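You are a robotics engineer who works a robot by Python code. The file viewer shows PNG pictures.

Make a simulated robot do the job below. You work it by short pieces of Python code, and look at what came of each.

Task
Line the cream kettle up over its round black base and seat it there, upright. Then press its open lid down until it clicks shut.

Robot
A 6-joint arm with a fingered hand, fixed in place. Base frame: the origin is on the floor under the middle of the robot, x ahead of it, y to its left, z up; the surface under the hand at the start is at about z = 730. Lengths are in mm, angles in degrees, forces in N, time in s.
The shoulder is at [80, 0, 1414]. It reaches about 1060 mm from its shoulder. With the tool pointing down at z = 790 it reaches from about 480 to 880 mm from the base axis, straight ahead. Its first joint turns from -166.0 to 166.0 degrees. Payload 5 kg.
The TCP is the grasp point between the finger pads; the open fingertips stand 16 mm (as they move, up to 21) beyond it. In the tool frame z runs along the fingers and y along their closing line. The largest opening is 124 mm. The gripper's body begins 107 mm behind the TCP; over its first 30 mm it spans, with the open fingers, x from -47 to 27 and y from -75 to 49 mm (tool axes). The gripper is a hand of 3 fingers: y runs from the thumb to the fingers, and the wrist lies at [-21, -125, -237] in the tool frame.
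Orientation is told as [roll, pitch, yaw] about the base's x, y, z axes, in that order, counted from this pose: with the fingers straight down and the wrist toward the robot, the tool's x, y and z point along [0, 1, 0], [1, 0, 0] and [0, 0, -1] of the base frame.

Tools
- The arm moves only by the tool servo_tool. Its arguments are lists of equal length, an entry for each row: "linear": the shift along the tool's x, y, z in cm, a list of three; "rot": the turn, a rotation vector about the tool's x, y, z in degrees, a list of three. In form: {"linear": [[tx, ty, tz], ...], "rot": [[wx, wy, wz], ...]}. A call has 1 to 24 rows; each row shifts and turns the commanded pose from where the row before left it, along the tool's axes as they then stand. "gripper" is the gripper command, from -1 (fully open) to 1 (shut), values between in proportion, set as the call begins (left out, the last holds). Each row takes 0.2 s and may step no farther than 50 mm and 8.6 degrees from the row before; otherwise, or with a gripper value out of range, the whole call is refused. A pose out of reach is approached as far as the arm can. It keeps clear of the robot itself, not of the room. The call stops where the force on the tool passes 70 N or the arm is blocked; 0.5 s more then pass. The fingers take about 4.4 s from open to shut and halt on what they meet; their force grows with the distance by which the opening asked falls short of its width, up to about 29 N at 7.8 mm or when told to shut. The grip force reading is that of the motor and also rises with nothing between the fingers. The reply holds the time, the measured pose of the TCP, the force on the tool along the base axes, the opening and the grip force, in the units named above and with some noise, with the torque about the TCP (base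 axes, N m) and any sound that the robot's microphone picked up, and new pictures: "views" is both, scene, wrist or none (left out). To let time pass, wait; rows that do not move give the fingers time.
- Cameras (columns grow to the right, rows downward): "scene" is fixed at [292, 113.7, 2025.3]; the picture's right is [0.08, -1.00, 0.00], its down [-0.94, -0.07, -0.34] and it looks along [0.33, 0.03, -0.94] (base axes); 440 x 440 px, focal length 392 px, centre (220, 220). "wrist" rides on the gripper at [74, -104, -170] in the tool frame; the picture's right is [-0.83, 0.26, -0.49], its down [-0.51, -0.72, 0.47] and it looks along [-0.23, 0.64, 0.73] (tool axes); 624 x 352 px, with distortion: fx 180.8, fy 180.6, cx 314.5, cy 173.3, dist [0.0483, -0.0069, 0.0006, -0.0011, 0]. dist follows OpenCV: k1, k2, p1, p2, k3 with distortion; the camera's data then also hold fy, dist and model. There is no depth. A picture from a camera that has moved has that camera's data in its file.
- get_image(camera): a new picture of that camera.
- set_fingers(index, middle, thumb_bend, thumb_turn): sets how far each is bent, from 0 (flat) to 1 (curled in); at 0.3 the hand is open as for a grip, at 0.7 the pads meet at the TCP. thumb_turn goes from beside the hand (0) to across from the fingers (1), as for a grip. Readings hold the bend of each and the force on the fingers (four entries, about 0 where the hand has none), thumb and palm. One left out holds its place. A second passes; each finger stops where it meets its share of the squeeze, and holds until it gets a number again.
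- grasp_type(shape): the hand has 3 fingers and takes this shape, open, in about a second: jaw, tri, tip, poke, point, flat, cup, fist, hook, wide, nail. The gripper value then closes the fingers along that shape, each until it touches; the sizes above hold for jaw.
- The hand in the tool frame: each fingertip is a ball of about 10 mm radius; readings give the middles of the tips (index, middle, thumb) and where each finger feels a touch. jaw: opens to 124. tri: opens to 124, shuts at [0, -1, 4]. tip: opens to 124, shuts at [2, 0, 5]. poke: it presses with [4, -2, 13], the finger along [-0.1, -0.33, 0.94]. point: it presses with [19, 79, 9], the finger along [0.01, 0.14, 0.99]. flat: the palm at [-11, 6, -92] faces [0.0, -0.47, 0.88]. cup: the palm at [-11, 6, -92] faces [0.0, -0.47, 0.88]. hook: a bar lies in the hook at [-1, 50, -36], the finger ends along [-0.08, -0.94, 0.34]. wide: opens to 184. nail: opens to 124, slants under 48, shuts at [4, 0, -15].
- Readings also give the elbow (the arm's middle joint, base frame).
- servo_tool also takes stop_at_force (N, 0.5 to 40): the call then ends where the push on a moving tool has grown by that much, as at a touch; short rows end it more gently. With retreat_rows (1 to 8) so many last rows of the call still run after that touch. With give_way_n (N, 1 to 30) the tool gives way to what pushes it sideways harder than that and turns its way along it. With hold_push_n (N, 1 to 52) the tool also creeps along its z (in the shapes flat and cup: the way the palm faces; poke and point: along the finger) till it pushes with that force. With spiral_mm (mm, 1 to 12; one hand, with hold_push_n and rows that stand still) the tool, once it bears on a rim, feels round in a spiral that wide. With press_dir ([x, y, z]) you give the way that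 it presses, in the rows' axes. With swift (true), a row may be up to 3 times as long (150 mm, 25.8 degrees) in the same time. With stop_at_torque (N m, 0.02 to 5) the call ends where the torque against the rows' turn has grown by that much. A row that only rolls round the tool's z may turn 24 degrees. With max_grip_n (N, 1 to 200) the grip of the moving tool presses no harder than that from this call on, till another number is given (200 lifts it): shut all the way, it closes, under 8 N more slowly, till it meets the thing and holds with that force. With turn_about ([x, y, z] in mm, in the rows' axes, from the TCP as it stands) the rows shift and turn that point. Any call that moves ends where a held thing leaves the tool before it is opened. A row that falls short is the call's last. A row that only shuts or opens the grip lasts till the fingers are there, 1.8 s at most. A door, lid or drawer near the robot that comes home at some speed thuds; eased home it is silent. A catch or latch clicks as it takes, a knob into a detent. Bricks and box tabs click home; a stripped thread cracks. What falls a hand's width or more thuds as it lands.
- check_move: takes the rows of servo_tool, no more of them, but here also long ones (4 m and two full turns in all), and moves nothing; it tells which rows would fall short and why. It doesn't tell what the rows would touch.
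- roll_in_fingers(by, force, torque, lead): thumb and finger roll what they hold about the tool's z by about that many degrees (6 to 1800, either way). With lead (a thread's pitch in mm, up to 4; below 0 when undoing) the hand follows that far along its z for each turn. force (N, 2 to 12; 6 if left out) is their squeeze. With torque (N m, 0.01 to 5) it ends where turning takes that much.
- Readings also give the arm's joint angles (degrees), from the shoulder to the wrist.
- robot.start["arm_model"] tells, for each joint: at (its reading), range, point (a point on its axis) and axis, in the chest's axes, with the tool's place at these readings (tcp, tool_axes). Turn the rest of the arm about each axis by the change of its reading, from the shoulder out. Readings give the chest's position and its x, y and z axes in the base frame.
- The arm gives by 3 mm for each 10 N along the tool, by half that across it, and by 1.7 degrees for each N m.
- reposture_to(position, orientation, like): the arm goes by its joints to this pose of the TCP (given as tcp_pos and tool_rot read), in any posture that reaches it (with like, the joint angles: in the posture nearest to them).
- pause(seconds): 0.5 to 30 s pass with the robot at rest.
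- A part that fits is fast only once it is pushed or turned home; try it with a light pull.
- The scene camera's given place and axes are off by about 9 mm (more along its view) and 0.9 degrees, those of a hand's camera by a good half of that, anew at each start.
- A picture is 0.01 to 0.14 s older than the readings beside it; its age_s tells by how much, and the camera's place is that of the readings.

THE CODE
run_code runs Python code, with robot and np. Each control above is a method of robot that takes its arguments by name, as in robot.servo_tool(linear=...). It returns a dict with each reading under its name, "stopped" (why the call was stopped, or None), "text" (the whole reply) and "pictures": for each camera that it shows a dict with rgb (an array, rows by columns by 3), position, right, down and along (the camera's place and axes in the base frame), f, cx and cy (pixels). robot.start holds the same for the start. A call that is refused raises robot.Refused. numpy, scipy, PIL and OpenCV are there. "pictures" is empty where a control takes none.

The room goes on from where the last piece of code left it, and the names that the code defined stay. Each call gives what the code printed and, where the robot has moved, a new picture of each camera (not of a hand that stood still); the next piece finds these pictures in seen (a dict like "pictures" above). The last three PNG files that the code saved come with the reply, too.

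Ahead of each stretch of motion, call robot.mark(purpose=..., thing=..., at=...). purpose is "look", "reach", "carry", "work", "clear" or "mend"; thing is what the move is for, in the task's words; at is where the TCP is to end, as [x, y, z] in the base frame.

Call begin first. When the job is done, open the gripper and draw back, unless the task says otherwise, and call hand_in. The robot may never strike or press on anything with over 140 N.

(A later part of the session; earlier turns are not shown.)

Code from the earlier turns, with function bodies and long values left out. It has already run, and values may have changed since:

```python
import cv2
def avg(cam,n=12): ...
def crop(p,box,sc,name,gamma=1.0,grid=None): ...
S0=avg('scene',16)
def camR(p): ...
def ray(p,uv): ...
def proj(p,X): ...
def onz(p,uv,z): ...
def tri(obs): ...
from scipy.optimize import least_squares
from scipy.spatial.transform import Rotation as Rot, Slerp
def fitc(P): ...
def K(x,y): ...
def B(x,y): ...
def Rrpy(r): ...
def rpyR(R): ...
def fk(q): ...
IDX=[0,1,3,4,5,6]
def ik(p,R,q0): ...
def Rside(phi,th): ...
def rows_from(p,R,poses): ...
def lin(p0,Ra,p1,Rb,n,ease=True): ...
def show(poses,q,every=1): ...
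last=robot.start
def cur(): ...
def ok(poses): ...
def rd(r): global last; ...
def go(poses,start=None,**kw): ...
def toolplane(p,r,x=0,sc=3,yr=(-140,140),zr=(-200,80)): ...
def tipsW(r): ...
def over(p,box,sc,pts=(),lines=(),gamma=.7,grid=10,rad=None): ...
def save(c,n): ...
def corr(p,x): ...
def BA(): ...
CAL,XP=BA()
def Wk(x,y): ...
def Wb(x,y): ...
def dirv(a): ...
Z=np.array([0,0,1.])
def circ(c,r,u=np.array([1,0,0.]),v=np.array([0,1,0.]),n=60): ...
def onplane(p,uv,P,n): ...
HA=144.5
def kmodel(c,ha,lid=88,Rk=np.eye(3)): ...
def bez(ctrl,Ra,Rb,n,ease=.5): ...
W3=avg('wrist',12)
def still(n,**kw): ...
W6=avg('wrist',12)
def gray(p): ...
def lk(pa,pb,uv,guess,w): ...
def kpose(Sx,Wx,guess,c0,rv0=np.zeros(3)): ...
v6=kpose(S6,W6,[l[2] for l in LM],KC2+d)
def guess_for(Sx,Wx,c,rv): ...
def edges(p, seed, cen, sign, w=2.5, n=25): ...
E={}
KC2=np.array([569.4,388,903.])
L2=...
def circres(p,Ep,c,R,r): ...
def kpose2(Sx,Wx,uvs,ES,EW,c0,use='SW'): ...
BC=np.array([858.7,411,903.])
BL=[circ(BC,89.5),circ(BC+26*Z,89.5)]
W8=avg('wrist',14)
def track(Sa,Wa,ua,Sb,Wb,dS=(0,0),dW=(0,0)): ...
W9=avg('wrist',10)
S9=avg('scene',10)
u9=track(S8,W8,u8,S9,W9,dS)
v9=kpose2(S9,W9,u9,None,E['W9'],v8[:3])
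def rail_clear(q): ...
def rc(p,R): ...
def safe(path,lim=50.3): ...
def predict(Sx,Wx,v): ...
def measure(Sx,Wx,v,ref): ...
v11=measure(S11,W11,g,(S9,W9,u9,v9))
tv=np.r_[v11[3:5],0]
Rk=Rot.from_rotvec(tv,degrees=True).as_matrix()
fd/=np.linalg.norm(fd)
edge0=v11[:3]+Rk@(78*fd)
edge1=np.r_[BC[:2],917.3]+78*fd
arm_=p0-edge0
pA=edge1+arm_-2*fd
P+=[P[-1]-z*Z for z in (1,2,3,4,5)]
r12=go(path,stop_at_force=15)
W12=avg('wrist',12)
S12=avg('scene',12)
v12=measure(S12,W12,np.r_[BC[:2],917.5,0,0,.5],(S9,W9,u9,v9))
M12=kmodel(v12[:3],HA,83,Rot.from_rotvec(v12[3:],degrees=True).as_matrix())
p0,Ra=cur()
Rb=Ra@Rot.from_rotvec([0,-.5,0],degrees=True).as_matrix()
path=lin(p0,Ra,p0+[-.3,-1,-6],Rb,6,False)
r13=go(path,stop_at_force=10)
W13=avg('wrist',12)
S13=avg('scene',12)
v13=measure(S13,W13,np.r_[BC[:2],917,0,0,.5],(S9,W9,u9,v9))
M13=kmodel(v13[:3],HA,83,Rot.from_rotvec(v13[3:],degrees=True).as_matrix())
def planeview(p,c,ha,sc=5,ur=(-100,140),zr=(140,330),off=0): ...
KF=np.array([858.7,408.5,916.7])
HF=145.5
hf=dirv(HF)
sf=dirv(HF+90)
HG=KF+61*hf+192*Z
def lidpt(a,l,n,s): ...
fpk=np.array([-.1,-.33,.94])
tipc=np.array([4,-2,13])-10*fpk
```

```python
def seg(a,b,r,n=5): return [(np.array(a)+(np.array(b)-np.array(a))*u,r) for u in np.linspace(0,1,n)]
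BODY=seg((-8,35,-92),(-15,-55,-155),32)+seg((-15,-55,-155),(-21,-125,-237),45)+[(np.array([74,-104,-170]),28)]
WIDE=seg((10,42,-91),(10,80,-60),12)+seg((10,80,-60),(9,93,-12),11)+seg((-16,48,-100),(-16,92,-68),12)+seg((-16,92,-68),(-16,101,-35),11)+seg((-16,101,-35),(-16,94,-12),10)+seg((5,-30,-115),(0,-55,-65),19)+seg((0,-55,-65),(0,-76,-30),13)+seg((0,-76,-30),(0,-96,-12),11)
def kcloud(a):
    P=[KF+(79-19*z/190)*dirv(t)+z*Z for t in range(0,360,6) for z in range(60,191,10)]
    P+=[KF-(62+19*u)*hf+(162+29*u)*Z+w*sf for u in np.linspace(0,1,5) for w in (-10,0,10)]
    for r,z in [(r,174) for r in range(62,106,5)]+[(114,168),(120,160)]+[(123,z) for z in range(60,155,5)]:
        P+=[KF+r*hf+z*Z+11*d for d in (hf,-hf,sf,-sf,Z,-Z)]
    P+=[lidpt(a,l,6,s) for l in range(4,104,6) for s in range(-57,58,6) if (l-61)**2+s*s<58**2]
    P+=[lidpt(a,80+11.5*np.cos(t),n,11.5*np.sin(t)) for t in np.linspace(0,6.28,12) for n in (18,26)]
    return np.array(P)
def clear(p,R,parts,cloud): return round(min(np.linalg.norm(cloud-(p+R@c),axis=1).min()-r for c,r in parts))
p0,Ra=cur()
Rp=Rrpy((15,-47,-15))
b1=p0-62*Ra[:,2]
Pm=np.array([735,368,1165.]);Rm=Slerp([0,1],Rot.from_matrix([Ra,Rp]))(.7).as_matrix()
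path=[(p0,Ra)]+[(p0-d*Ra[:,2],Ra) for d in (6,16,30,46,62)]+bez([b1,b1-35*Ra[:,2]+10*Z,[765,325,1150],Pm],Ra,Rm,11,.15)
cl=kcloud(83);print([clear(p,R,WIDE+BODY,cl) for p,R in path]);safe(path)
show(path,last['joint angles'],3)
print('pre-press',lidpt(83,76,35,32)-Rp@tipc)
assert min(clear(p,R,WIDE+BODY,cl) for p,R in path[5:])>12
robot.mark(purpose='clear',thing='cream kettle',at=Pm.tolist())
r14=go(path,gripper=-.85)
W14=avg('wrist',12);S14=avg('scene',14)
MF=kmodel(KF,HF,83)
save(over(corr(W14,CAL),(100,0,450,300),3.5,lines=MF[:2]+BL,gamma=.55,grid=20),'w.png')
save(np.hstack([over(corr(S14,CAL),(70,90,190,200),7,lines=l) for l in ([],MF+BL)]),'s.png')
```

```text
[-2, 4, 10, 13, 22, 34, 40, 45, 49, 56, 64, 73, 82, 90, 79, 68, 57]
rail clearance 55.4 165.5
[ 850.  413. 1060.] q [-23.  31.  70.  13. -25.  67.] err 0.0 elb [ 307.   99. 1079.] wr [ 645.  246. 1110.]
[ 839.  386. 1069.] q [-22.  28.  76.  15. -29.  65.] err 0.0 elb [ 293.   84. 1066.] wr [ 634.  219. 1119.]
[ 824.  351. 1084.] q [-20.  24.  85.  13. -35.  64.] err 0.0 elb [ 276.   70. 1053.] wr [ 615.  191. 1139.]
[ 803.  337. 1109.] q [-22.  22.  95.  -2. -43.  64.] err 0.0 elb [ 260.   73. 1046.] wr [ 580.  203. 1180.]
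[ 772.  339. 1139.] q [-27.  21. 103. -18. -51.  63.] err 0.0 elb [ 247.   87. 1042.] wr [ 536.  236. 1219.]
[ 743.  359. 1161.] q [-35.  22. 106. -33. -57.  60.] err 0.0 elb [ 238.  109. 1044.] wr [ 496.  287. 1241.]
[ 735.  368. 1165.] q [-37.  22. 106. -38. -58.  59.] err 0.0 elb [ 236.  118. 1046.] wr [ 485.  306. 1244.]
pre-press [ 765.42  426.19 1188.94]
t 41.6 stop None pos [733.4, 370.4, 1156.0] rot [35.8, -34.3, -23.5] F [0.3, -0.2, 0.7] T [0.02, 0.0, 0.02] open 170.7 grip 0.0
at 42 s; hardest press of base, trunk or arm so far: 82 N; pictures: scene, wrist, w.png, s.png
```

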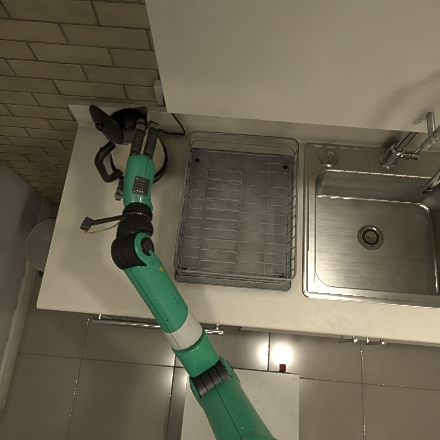

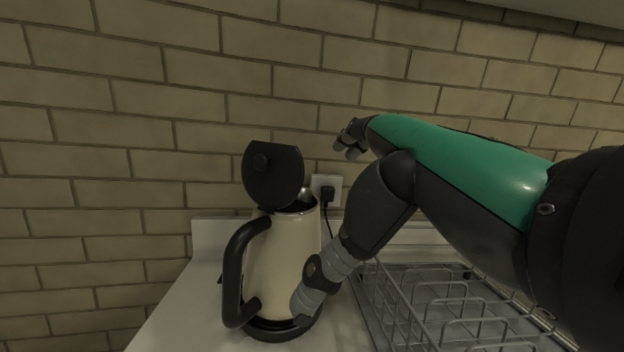

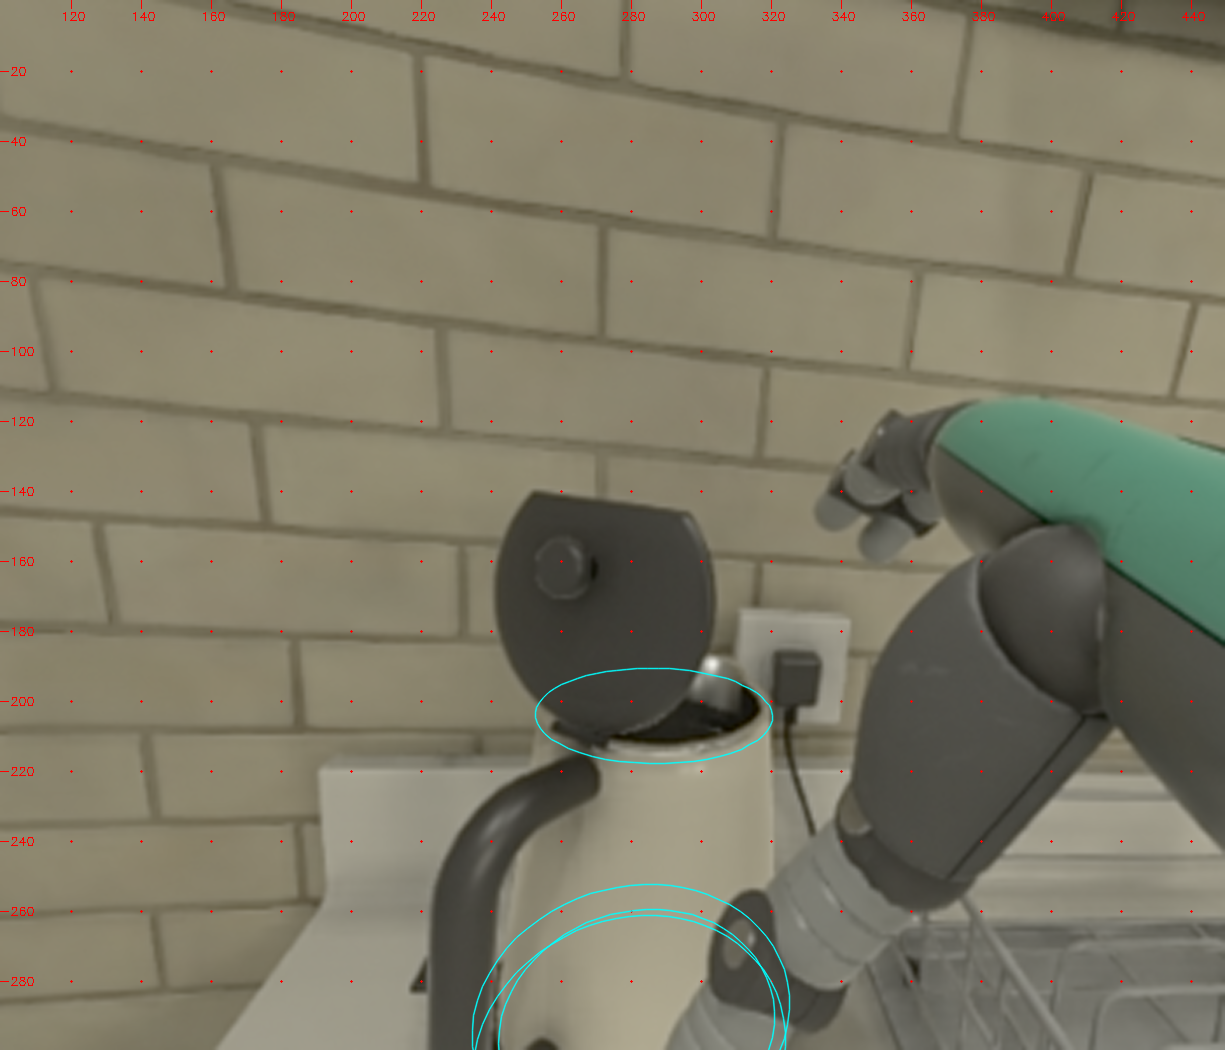

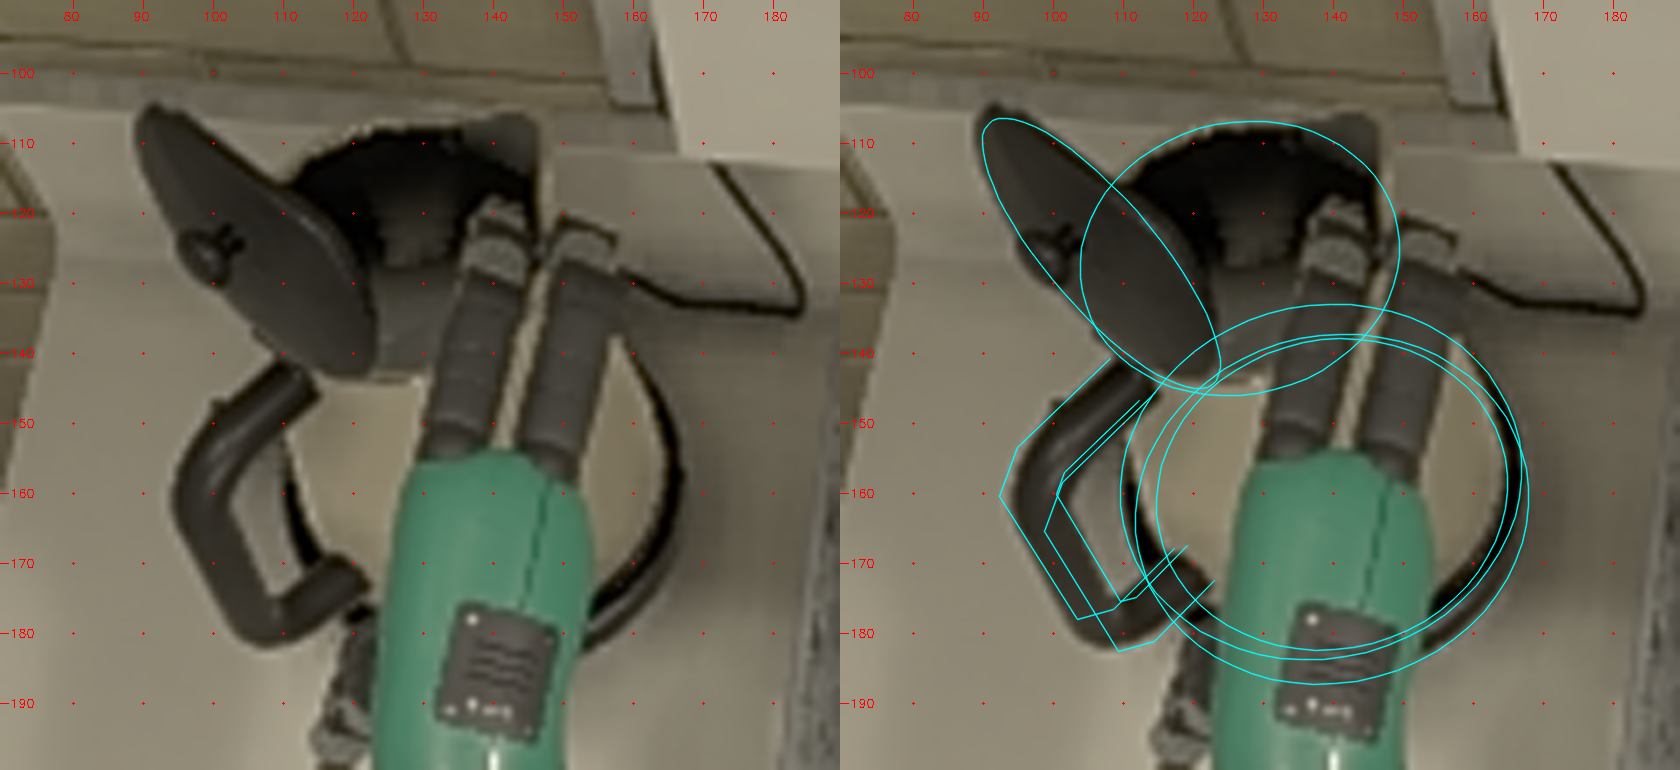

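```python
robot.mark(purpose='reach',thing='open lid',at=[778,418,1186])
r15=rd(robot.grasp_type(shape='poke'));print(r15['text'])
W15=avg('wrist',12);S15=avg('scene',12)
def lidlines(a):
    t=np.linspace(0,2*np.pi,80)
    return [np.array([lidpt(a,min(61+57*np.cos(u),103),1,57*np.sin(u)) for u in t]),np.array([lidpt(a,80+11.5*np.cos(u),22,11.5*np.sin(u)) for u in t])]
print('knob',tri([(corr(S14,CAL),(98.5,126.3)),(corr(W14,CAL),(260.5,161.5)),(corr(W13,CAL),(160,186))]),lidpt(83,80,22,0))
save(over(corr(W15,CAL),(200,100,450,352),4.5,tipsW(r15),lines=lidlines(83)+BL,gamma=.55,grid=20),'w.png')
save(over(corr(S15,CAL),(70,90,190,230),7,tipsW(r15),lines=lidlines(83)),'s.png')
```

```text
t 43.2 stop None pos [733.3, 370.4, 1156.0] rot [35.6, -34.2, -23.5] F [0.6, 0.8, 0.3] T [0.0, -0.04, 0.03] open 0.0 grip 0.1
t: 43.2
tcp_pos: [733.3, 370.4, 1156.0]
tool_rot: [35.6, -34.2, -23.5]
contact_force: [0.6, 0.8, 0.3]
ft_torque: [0.0, -0.04, 0.03]
opening: 0.0
finger_force: 0.1
shape: poke
bend: [0.64, 0.9, 1.0, 0.94]
finger forces: [0.0, 0.0, 0.0, 0.0, 0.1, 0.0]
fingertips: [[2.7, 10.7, 6.9], [-14.2, -3.9, -50.3], [14.5, -0.5, -46.3]]
joint angles: [-37.4, 21.9, 0.0, 105.5, -38.7, -57.6, 59.8]
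elbow: [232.2, 117.2, 1043.0]
chest position: [-0.8, -1.5, 1412.9]
chest axes: [[1.0, 0.0, 0.0], [0.0, 1.0, 0.0], [0.0, 0.0, 1.0]]
hardest press of base, trunk or arm so far: 82 N
stops so far: 1
knob (array([ 799.15,  449.79, 1191.28]), [array([0.1, 0.1]), array([-0.5,  0.9]), array([-1.4, -1.9])]) [ 798.47  449.9  1190.78]
at 43 s; hardest press of base, trunk or arm so far: 82 N; pictures: scene, wrist, w.png, s.png
```

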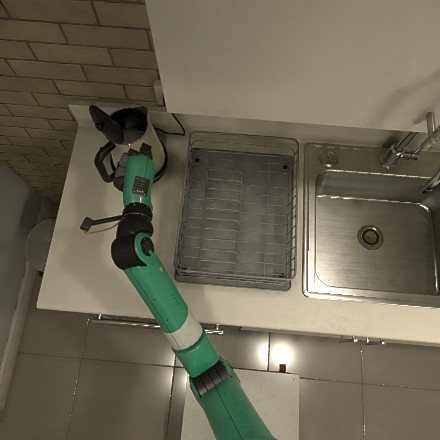

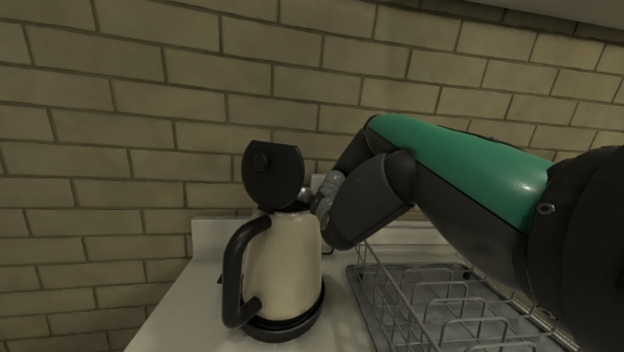

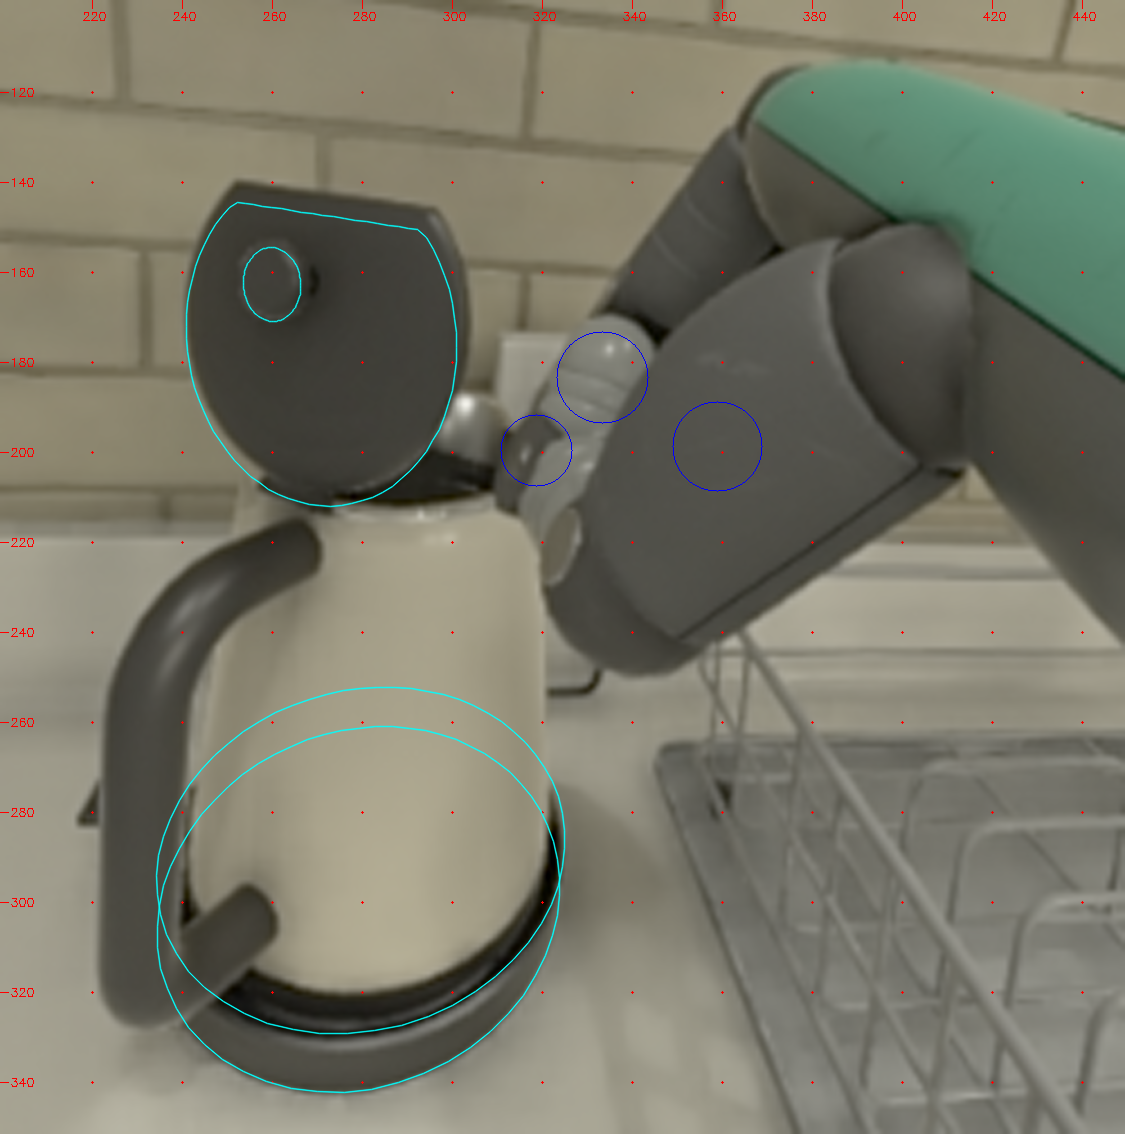

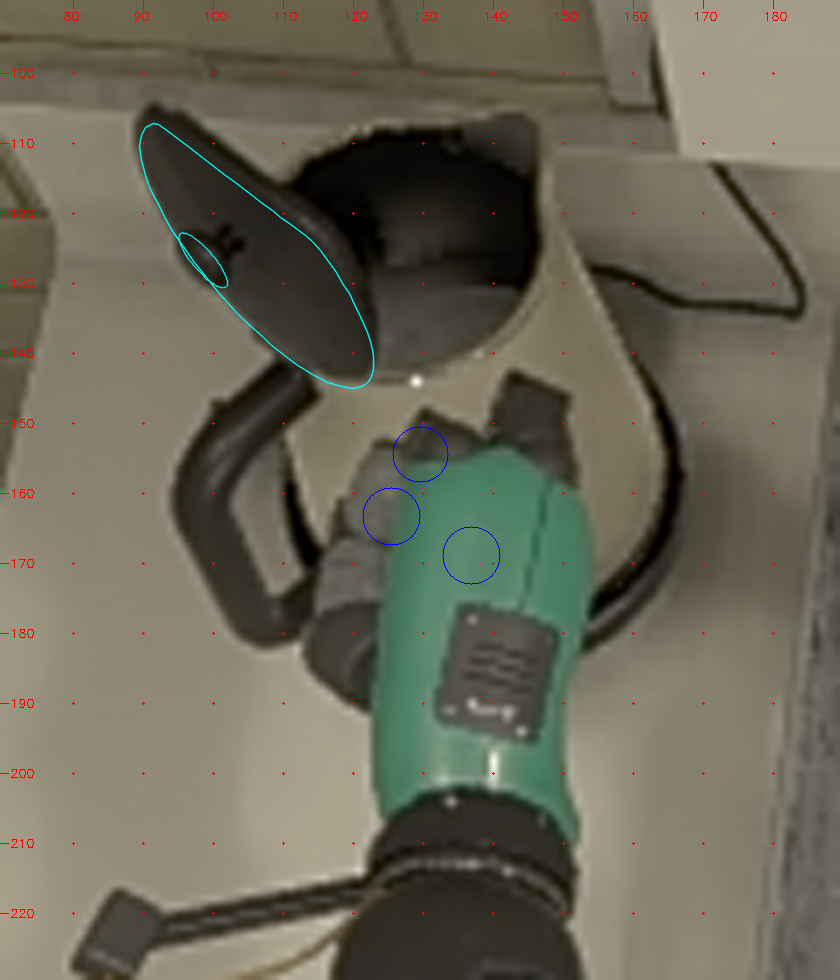

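```python
p0,Ra=cur()
c=robot.check_move(linear=[[0,0,0]],rot=[[0,0,0]])
ft=(np.array(c['fingertips at the last pose, as now bent (base frame)'])-p0)@Ra;print(ft)
tipc=np.array([4.5,1.5,4.])
POKE=seg((12,42,-91),(6,8,-12),11,8)+seg((-16,48,-100),(-16,42,-45),12)+seg((-16,42,-45),(-14,-4,-42),12)+seg((5,-30,-115),(10,-42,-62),19)+seg((10,-42,-62),(14,-20,-35),14)+seg((14,-20,-35),(14.5,0,-46),12)
Rp=Rrpy((12,-50,-15));Re=Rrpy((12,-38,-10))
Lc,Sc_=84,31
pp=lidpt(83,Lc,24,Sc_)-Rp@tipc
pathA=bez([p0,p0+[8,25,14],pp+22*hf-4*Z,pp],Ra,Rp,8)
print([clear(p,R,POKE+BODY+[(tipc,10)],cl) for p,R in pathA])
angs=np.linspace(83,1,20);sl=Slerp([0,1],Rot.from_matrix([Rp,Re]))
pathB=[]
for i,a in enumerate(angs):
    R=sl(i/19).as_matrix();pathB.append((lidpt(a,Lc,14,Sc_)-R@tipc,R))
print([clear(p,R,POKE+BODY,kcloud(a)) for (p,R),a in zip(pathB,angs)])
safe(pathA+pathB);show(pathA+pathB,last['joint angles'],4)
robot.mark(purpose='reach',thing='open lid',at=pp.round().tolist())
r16=go(pathA);print(r16['fingertips'])
tipc=np.array(r16['fingertips'][0])
pathB=[(lidpt(a,Lc,14,Sc_)-R@tipc,R) for a,(_,R) in zip(angs,pathB)]
robot.mark(purpose='work',thing='open lid',at=pathB[-1][0].round().tolist())
r17=go(pathB,stop_at_force=4);print(r17['text'])
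W17=avg('wrist',12);S17=avg('scene',12)
save(over(corr(W17,CAL),(200,100,450,352),4.5,tipsW(r17)[:1],lines=lidlines(0)+BL,gamma=.55,grid=20),'w.png')
save(over(corr(S17,CAL),(70,80,190,200),8,tipsW(r17)[:1],lines=lidlines(0)),'s.png')
```

```text
[[  3.63  11.35   6.14]
 [-11.88  -3.32 -51.43]
 [ 13.71  -0.17 -46.83]]
[30, 24, 20, 21, 20, 15, 11, 8]
[6, 7, 8, 9, 9, 10, 11, 11, 12, 12, 13, 13, 13, 14, 14, 14, 14, 13, 13, 13]
rail clearance 123.6 123.6
[ 735.  377. 1160.] q [-38.  23. 104. -41. -58.  60.] err 0.0 elb [ 235.  123. 1047.] wr [ 484.  321. 1237.]
[ 758.  419. 1186.] q [-44.  31.  93. -57. -59.  59.] err 0.0 elb [ 259.  171. 1079.] wr [ 497.  398. 1250.]
[ 783.  415. 1195.] q [-43.  34.  86. -64. -57.  58.] err 0.0 elb [ 273.  182. 1093.] wr [ 519.  413. 1245.]
[ 804.  401. 1192.] q [-40.  35.  86. -58. -56.  55.] err 0.0 elb [ 287.  176. 1098.] wr [ 543.  394. 1254.]
[ 824.  388. 1182.] q [-38.  36.  85. -53. -55.  52.] err 0.0 elb [ 299.  169. 1102.] wr [ 565.  375. 1255.]
[ 840.  376. 1165.] q [-35.  37.  83. -48. -53.  50.] err 0.0 elb [ 307.  161. 1104.] wr [ 585.  358. 1250.]
[ 851.  369. 1144.] q [-34.  37.  81. -45. -52.  49.] err 0.0 elb [ 313.  154. 1105.] wr [ 601.  345. 1239.]
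[ 856.  365. 1126.] q [-33.  36.  79. -42. -51.  48.] err 0.0 elb [ 315.  150. 1104.] wr [ 609.  338. 1228.]
t 45.2 stop None pos [774.5, 421.9, 1197.1] rot [12.5, -49.9, -15.4] F [0.3, 0.0, -0.1] T [0.02, -0.03, 0.0] open 0.0 grip 0.1
[[3.8, 1.6, 4.1], [-13.1, -5.1, -57.1], [9.7, -4.3, -50.0]]
t 51.1 stop None pos [858.2, 362.9, 1128.1] rot [11.9, -38.1, -10.3] F [-0.4, 0.3, 2.6] T [-0.03, 0.0, 0.05] open 0.0 grip 0.1
t: 51.1
tcp_pos: [858.2, 362.9, 1128.1]
tool_rot: [11.9, -38.1, -10.3]
contact_force: [-0.4, 0.3, 2.6]
ft_torque: [-0.03, 0.0, 0.05]
opening: 0.0
finger_force: 0.1
shape: poke
bend: [0.7, 0.93, 1.0, 1.0]
finger forces: [3.3, 0.0, 0.1, 0.0, 0.0, 0.0]
fingertips: [[3.8, 1.6, 4.1], [-13.1, -5.1, -57.1], [9.7, -4.3, -50.0]]
touch: [[4.4, -3.7, 10.2], -, -]
joint angles: [-32.4, 36.9, 0.0, 79.2, -42.5, -51.5, 48.4]
elbow: [316.6, 151.5, 1103.2]
joints allow a turn about the tool's z of: [90.0, -160.0]
chest position: [-0.9, -1.5, 1412.9]
chest axes: [[1.0, 0.0, 0.0001], [0.0, 1.0, 0.0], [-0.0001, 0.0, 1.0]]
heard: click
hardest press of base, trunk or arm so far: 82 N
stops so far: 1
at 51 s; hardest press of base, trunk or arm so far: 82 N; pictures: scene, wrist, w.png, s.png
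```

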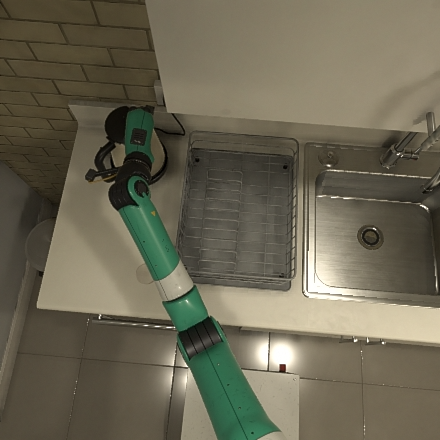

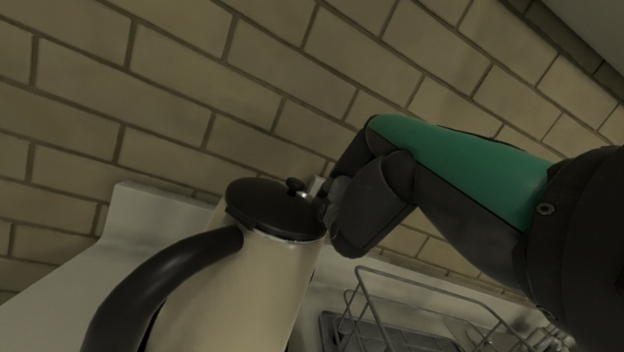

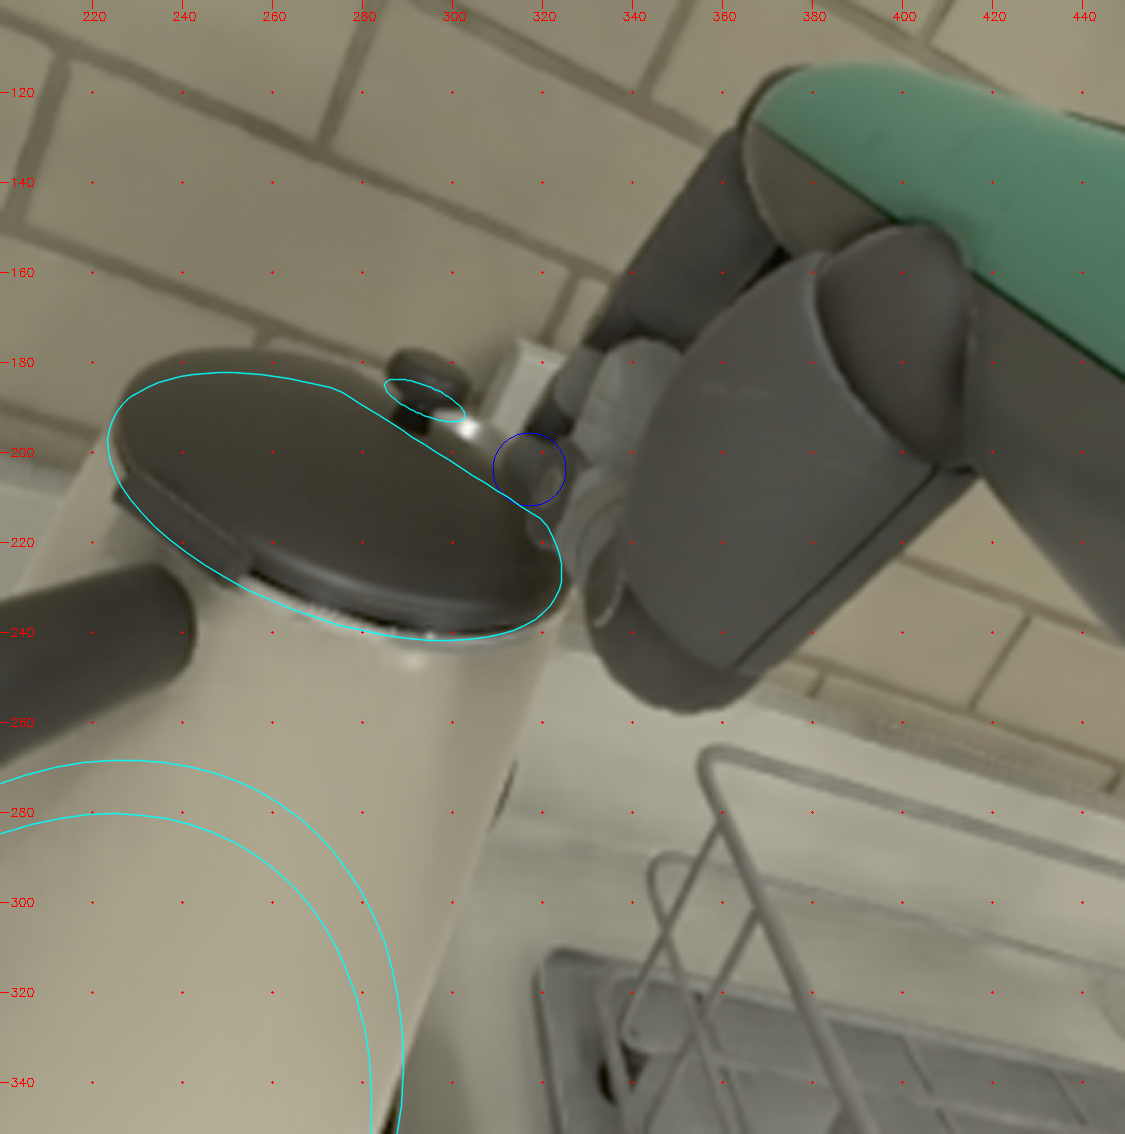

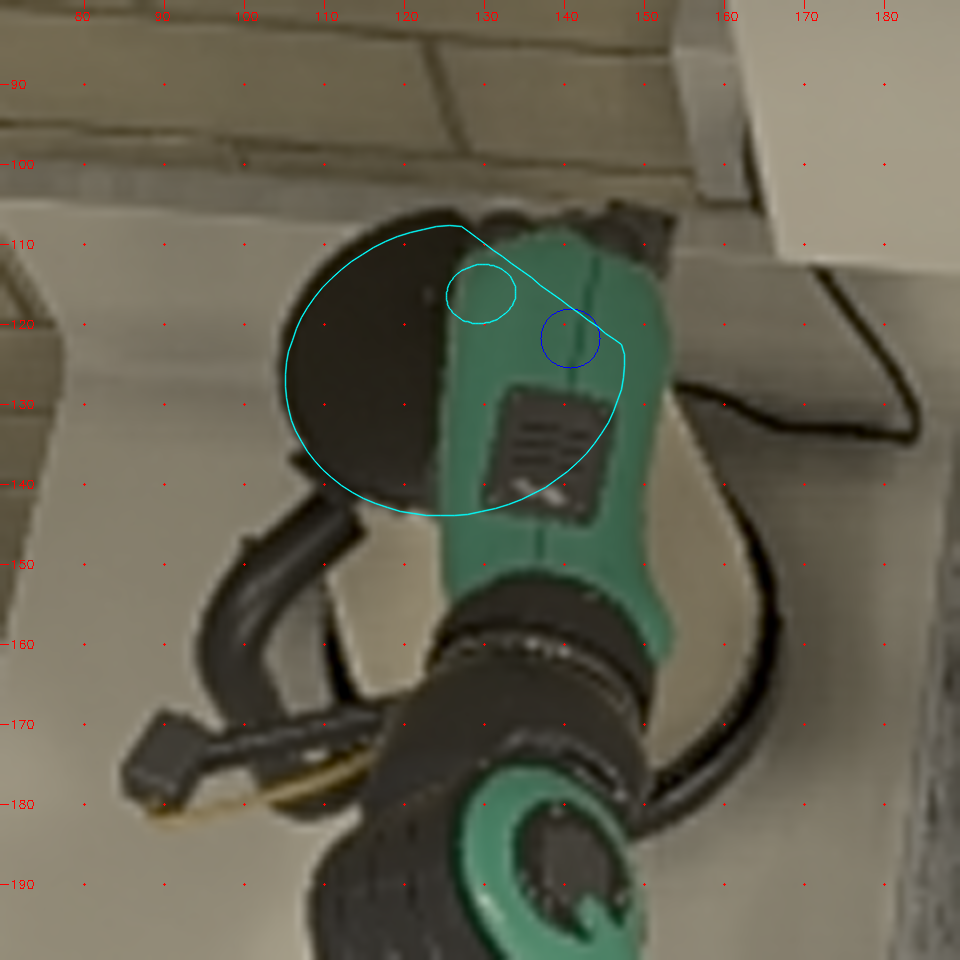

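```python
p0,Ra=cur()
Pe=np.array([705,285,1215.])
path=bez([p0,p0+[-8,-3,50],Pe+[60,30,0],Pe],Ra,Ra,11)
cl0=kcloud(0);print([clear(p,R,POKE+BODY+[(tipc,10)],cl0) for p,R in path]);safe(path);show(path,last['joint angles'],5)
robot.mark(purpose='clear',thing='kettle lid',at=Pe.tolist())
r18=go(path);print([l for l in r18['text'].split('\n') if 'heard' in l or 'press' in l])
r19=rd(robot.grasp_type(shape='jaw'));print([l for l in r19['text'].split('\n') if 'heard' in l or 'press' in l])
W19=avg('wrist',14);S19=avg('scene',16)
Wc19=corr(W19,CAL)
for nm,p,rk,rb in (('scene',corr(S19,CAL),77.5,89.7),('wrist',Wc19,78.7,89.7)):
    out=[]
    for c,r,sg in ((KF+12*Z,rk,-1),(BC,rb,1)):
        Ee=edges(p,proj(p,[c+r*dirv(a) for a in np.linspace(172,262,10)]),proj(p,c)[0],sg,2)
        X=onz(p,Ee,c[2])[:,:2];out.append(least_squares(lambda q:np.linalg.norm(X-q,axis=1)-r,c[:2],loss='soft_l1').x)
    print(nm,'kettle',out[0],'base',out[1],'offset',out[0]-out[1])
for uv in [(197.3,160.5),(284.5,166.7),(281,275),(183,268),(177,279)]: print('rack',uv,(lk(S0,S19,uv,uv,5)-uv).round(2))
save(over(Wc19,(170,150,350,352),5,gamma=.5,grid=None),'w.png')
save(over(S19,(70,85,190,200),8,gamma=.55,grid=None),'s.png')
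```

```text
[10, 20, 33, 46, 62, 80, 99, 118, 135, 148, 157]
rail clearance 127.3 191.5
[ 856.  362. 1136.] q [-32.  37.  80. -42. -52.  47.] err 0.0 elb [ 317.  151. 1106.] wr [ 609.  336. 1239.]
[ 790.  329. 1195.] q [-33.  32. 100. -37. -64.  37.] err 0.0 elb [ 291.  138. 1082.] wr [ 543.  303. 1298.]
[ 705.  285. 1215.] q [-34.  24. 119. -36. -73.  31.] err 0.0 elb [ 247.  114. 1050.] wr [ 457.  259. 1317.]
t 53.7 stop None pos [705.3, 285.4, 1212.3] rot [11.8, -38.0, -10.3] F [0.3, 0.3, -0.1] T [-0.02, -0.03, 0.0] open 0.0 grip 0.0
['hardest press of base, trunk or arm so far: 82 N']
t 54.6 stop None pos [705.5, 285.5, 1212.2] rot [11.7, -37.9, -10.2] F [0.1, -1.0, 0.1] T [0.01, 0.02, 0.02] open 116.8 grip 0.1
['hardest press of base, trunk or arm so far: 82 N']
scene kettle [860.45 409.66] base [858.57 411.23] offset [ 1.88 -1.57]
wrist kettle [861.95 408.14] base [858.02 411.44] offset [ 3.93 -3.29]
rack (197.3, 160.5) [0.17 0.27]
rack (284.5, 166.7) [ 0.06 -0.02]
rack (281, 275) [ 0.1  -0.04]
rack (183, 268) [-0.    0.09]
rack (177, 279) [0.33 4.09]
at 72 s; hardest press of base, trunk or arm so far: 82 N; pictures: scene, wrist, w.png, s.png
```

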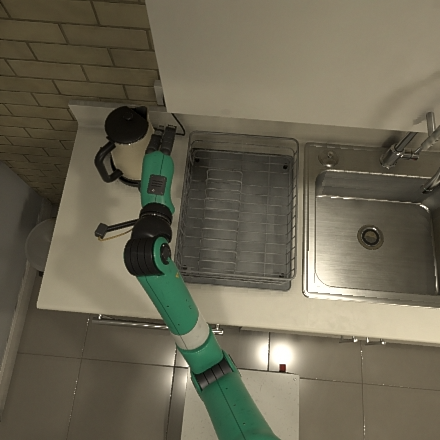

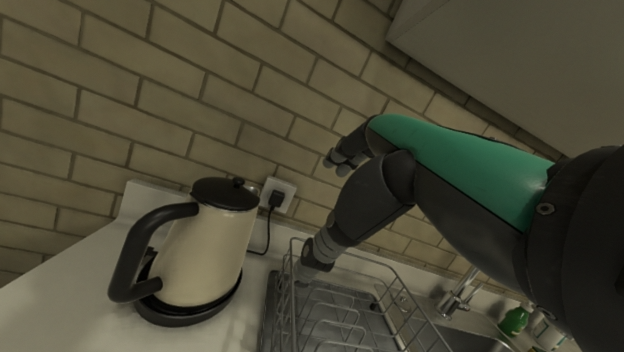

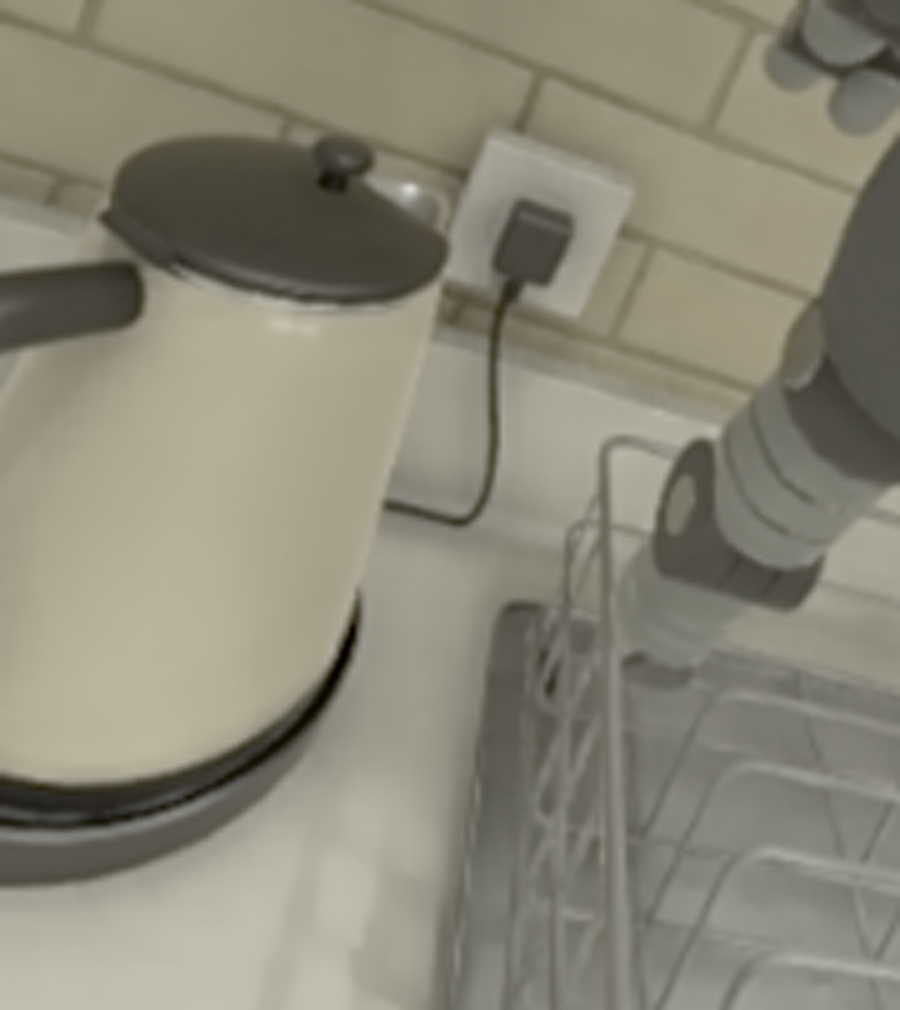

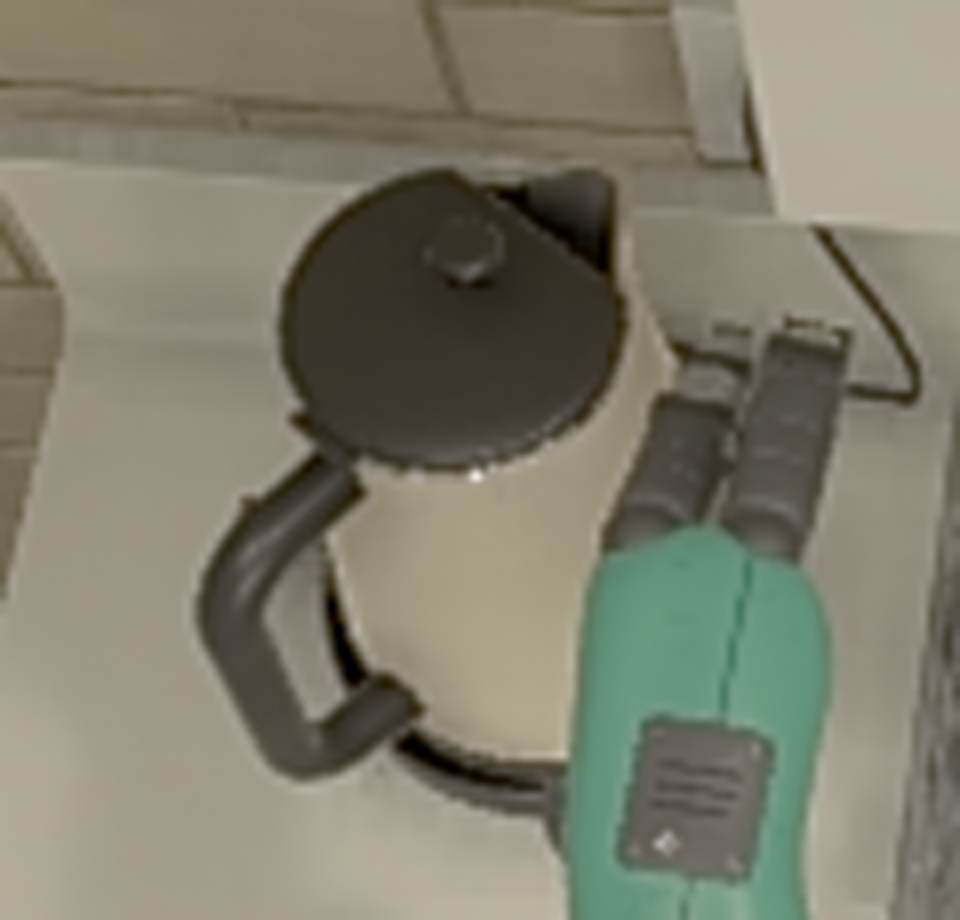

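```python
Wf=corr(avg('wrist',4),CAL);Sf=corr(avg('scene',4),CAL)
L=[circ(KF+12*Z,78.5),circ(KF+190*Z,60)]+lidlines(0)[1:]
save(np.hstack([over(Wf,(100,165,280,340),5,lines=l,gamma=.5,grid=None) for l in ([],L)]),'w.png')
k=tri([(Sf,(127.7,115.8)),(Wf,(238.3,181.2))]);print('knob',k,'expected shut',lidpt(0,80,22,0))
for uv in [(107,179),(97,160),(121,172),(143,108)]: print('kettle shift since seating, px',(lk(S13,Sf,uv,uv,3)-uv).round(2))
# kettle's side lever, in the kettle's frame, before and after seating
def kview(p,v,az,sc=8):
    R=Rot.from_rotvec(v[3:],degrees=True).as_matrix();q=dict(p)
    q['position']=R.T@(p['position']-v[:3]);q['right'],q['down'],q['along']=(R.T@camR(p)).T
    return planeview(q,np.zeros(3),az,sc,ur=(60,130),zr=(-10,90))
save(np.hstack([kview(corr(W6,CAL),v6,100),kview(corr(W13,CAL),v13,100),kview(corr(W15,CAL),np.r_[KF,0,0,1],100)]),'lever.png')
```

```text
knob (array([ 871.65,  400.87, 1135.87]), [array([0.2, 0.1]), array([-0.3, -0.2])]) expected shut [ 874.36  397.74 1130.7 ]
kettle shift since seating, px [ 0.01 -0.07]
kettle shift since seating, px [ 0.27 -0.06]
kettle shift since seating, px [ 0.02 -0.14]
kettle shift since seating, px [ 0.1  -0.17]
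at 78 s; hardest press of base, trunk or arm so far: 82 N; pictures: w.png, lever.png
```

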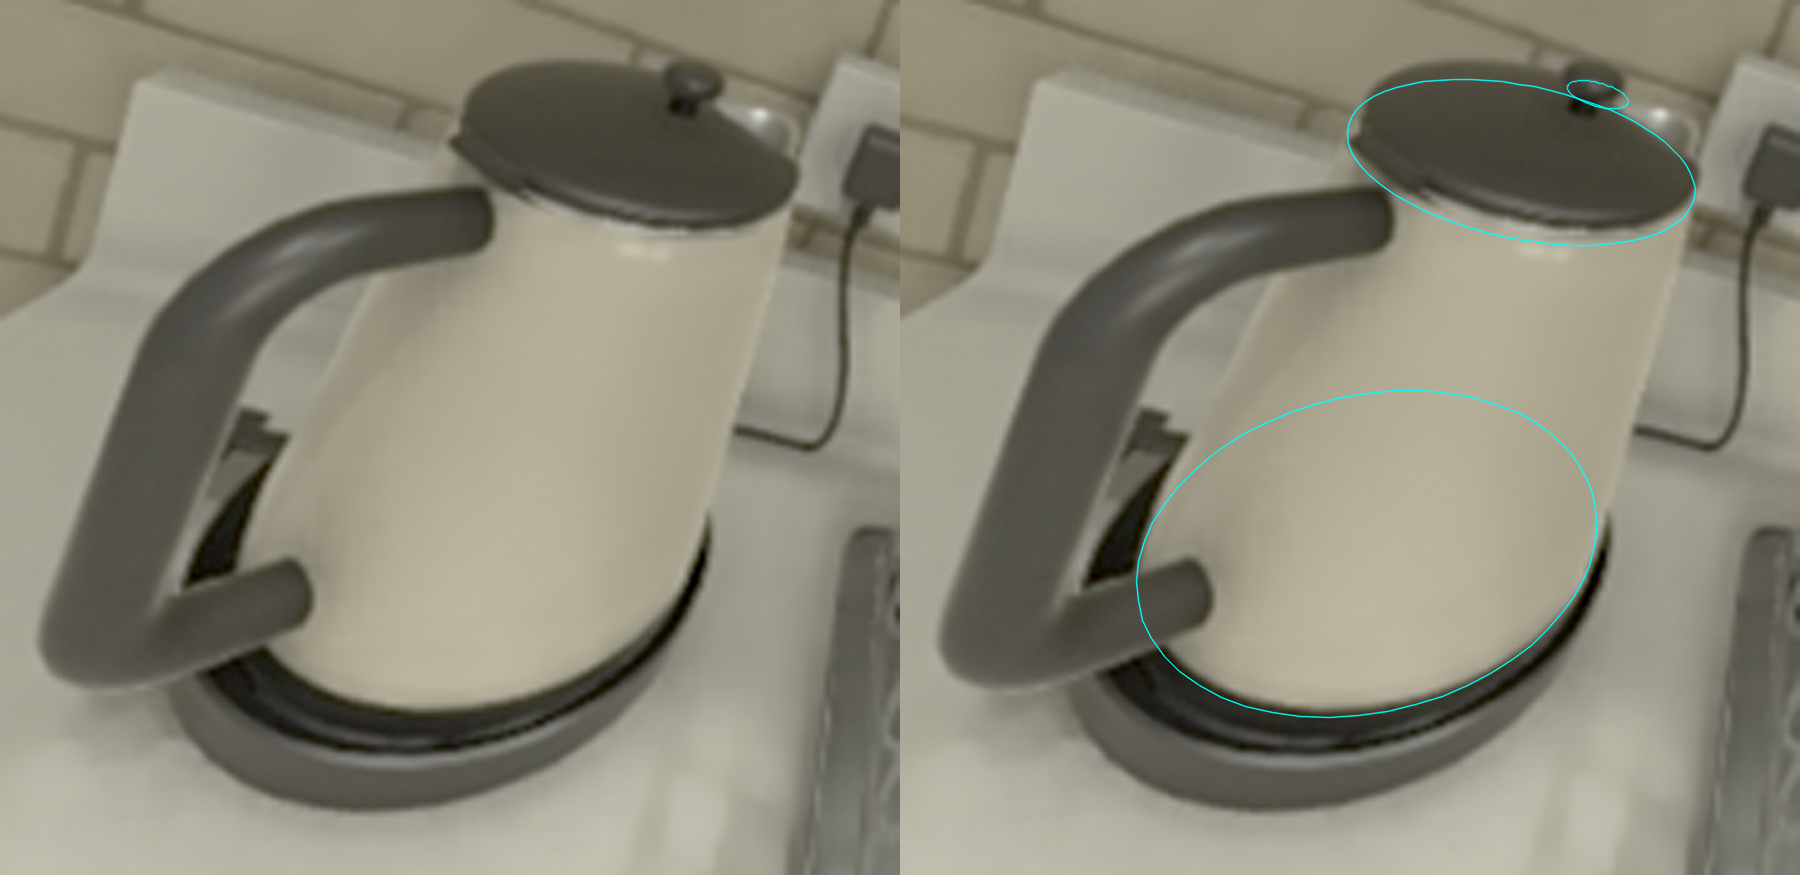

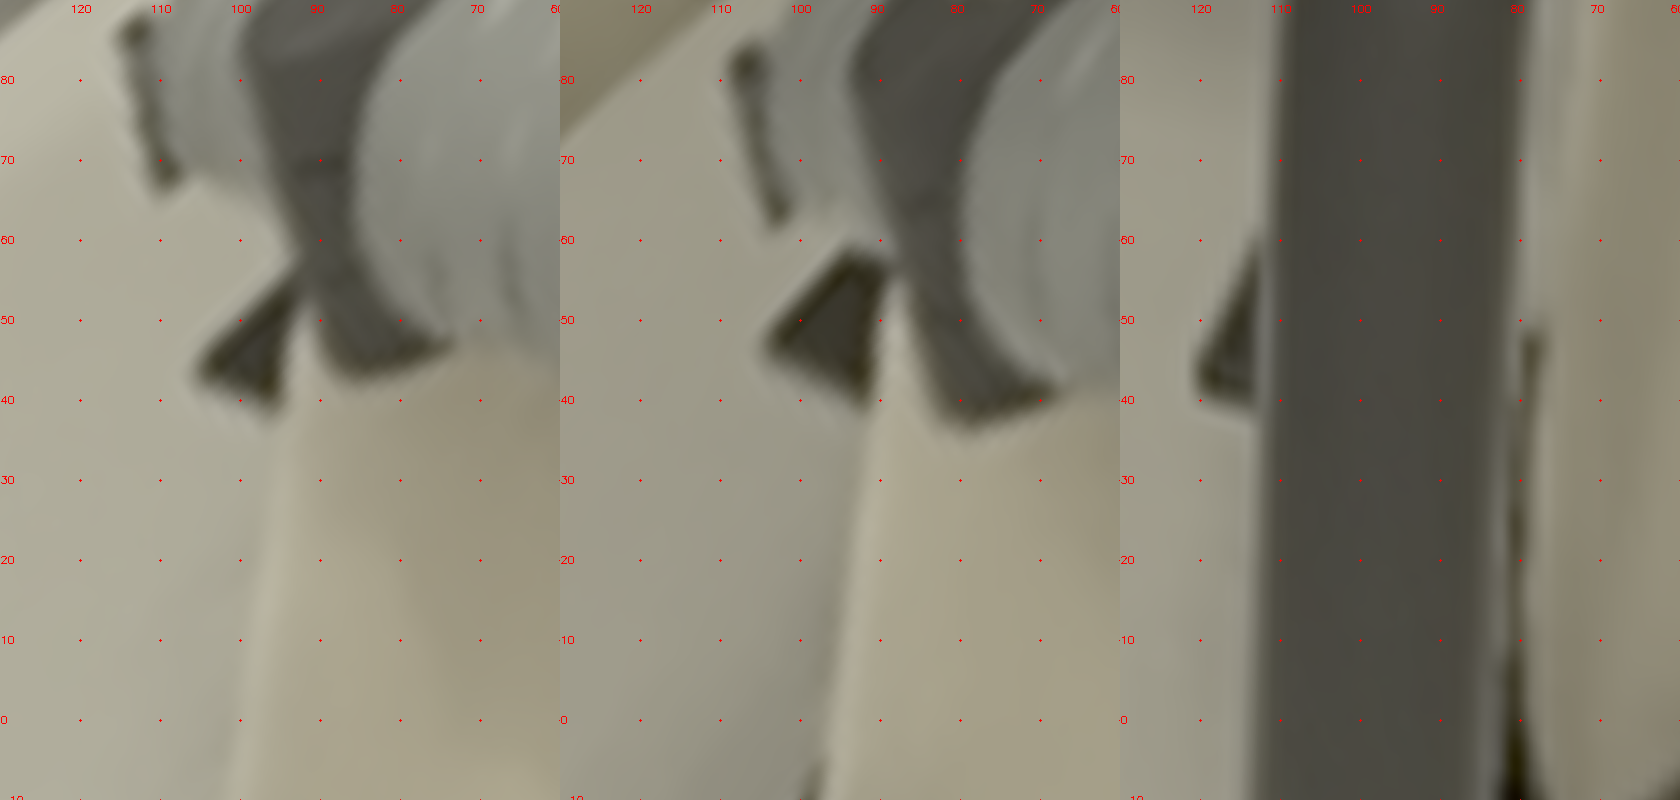

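Request:
hand_in()

```text
Handed in.
```

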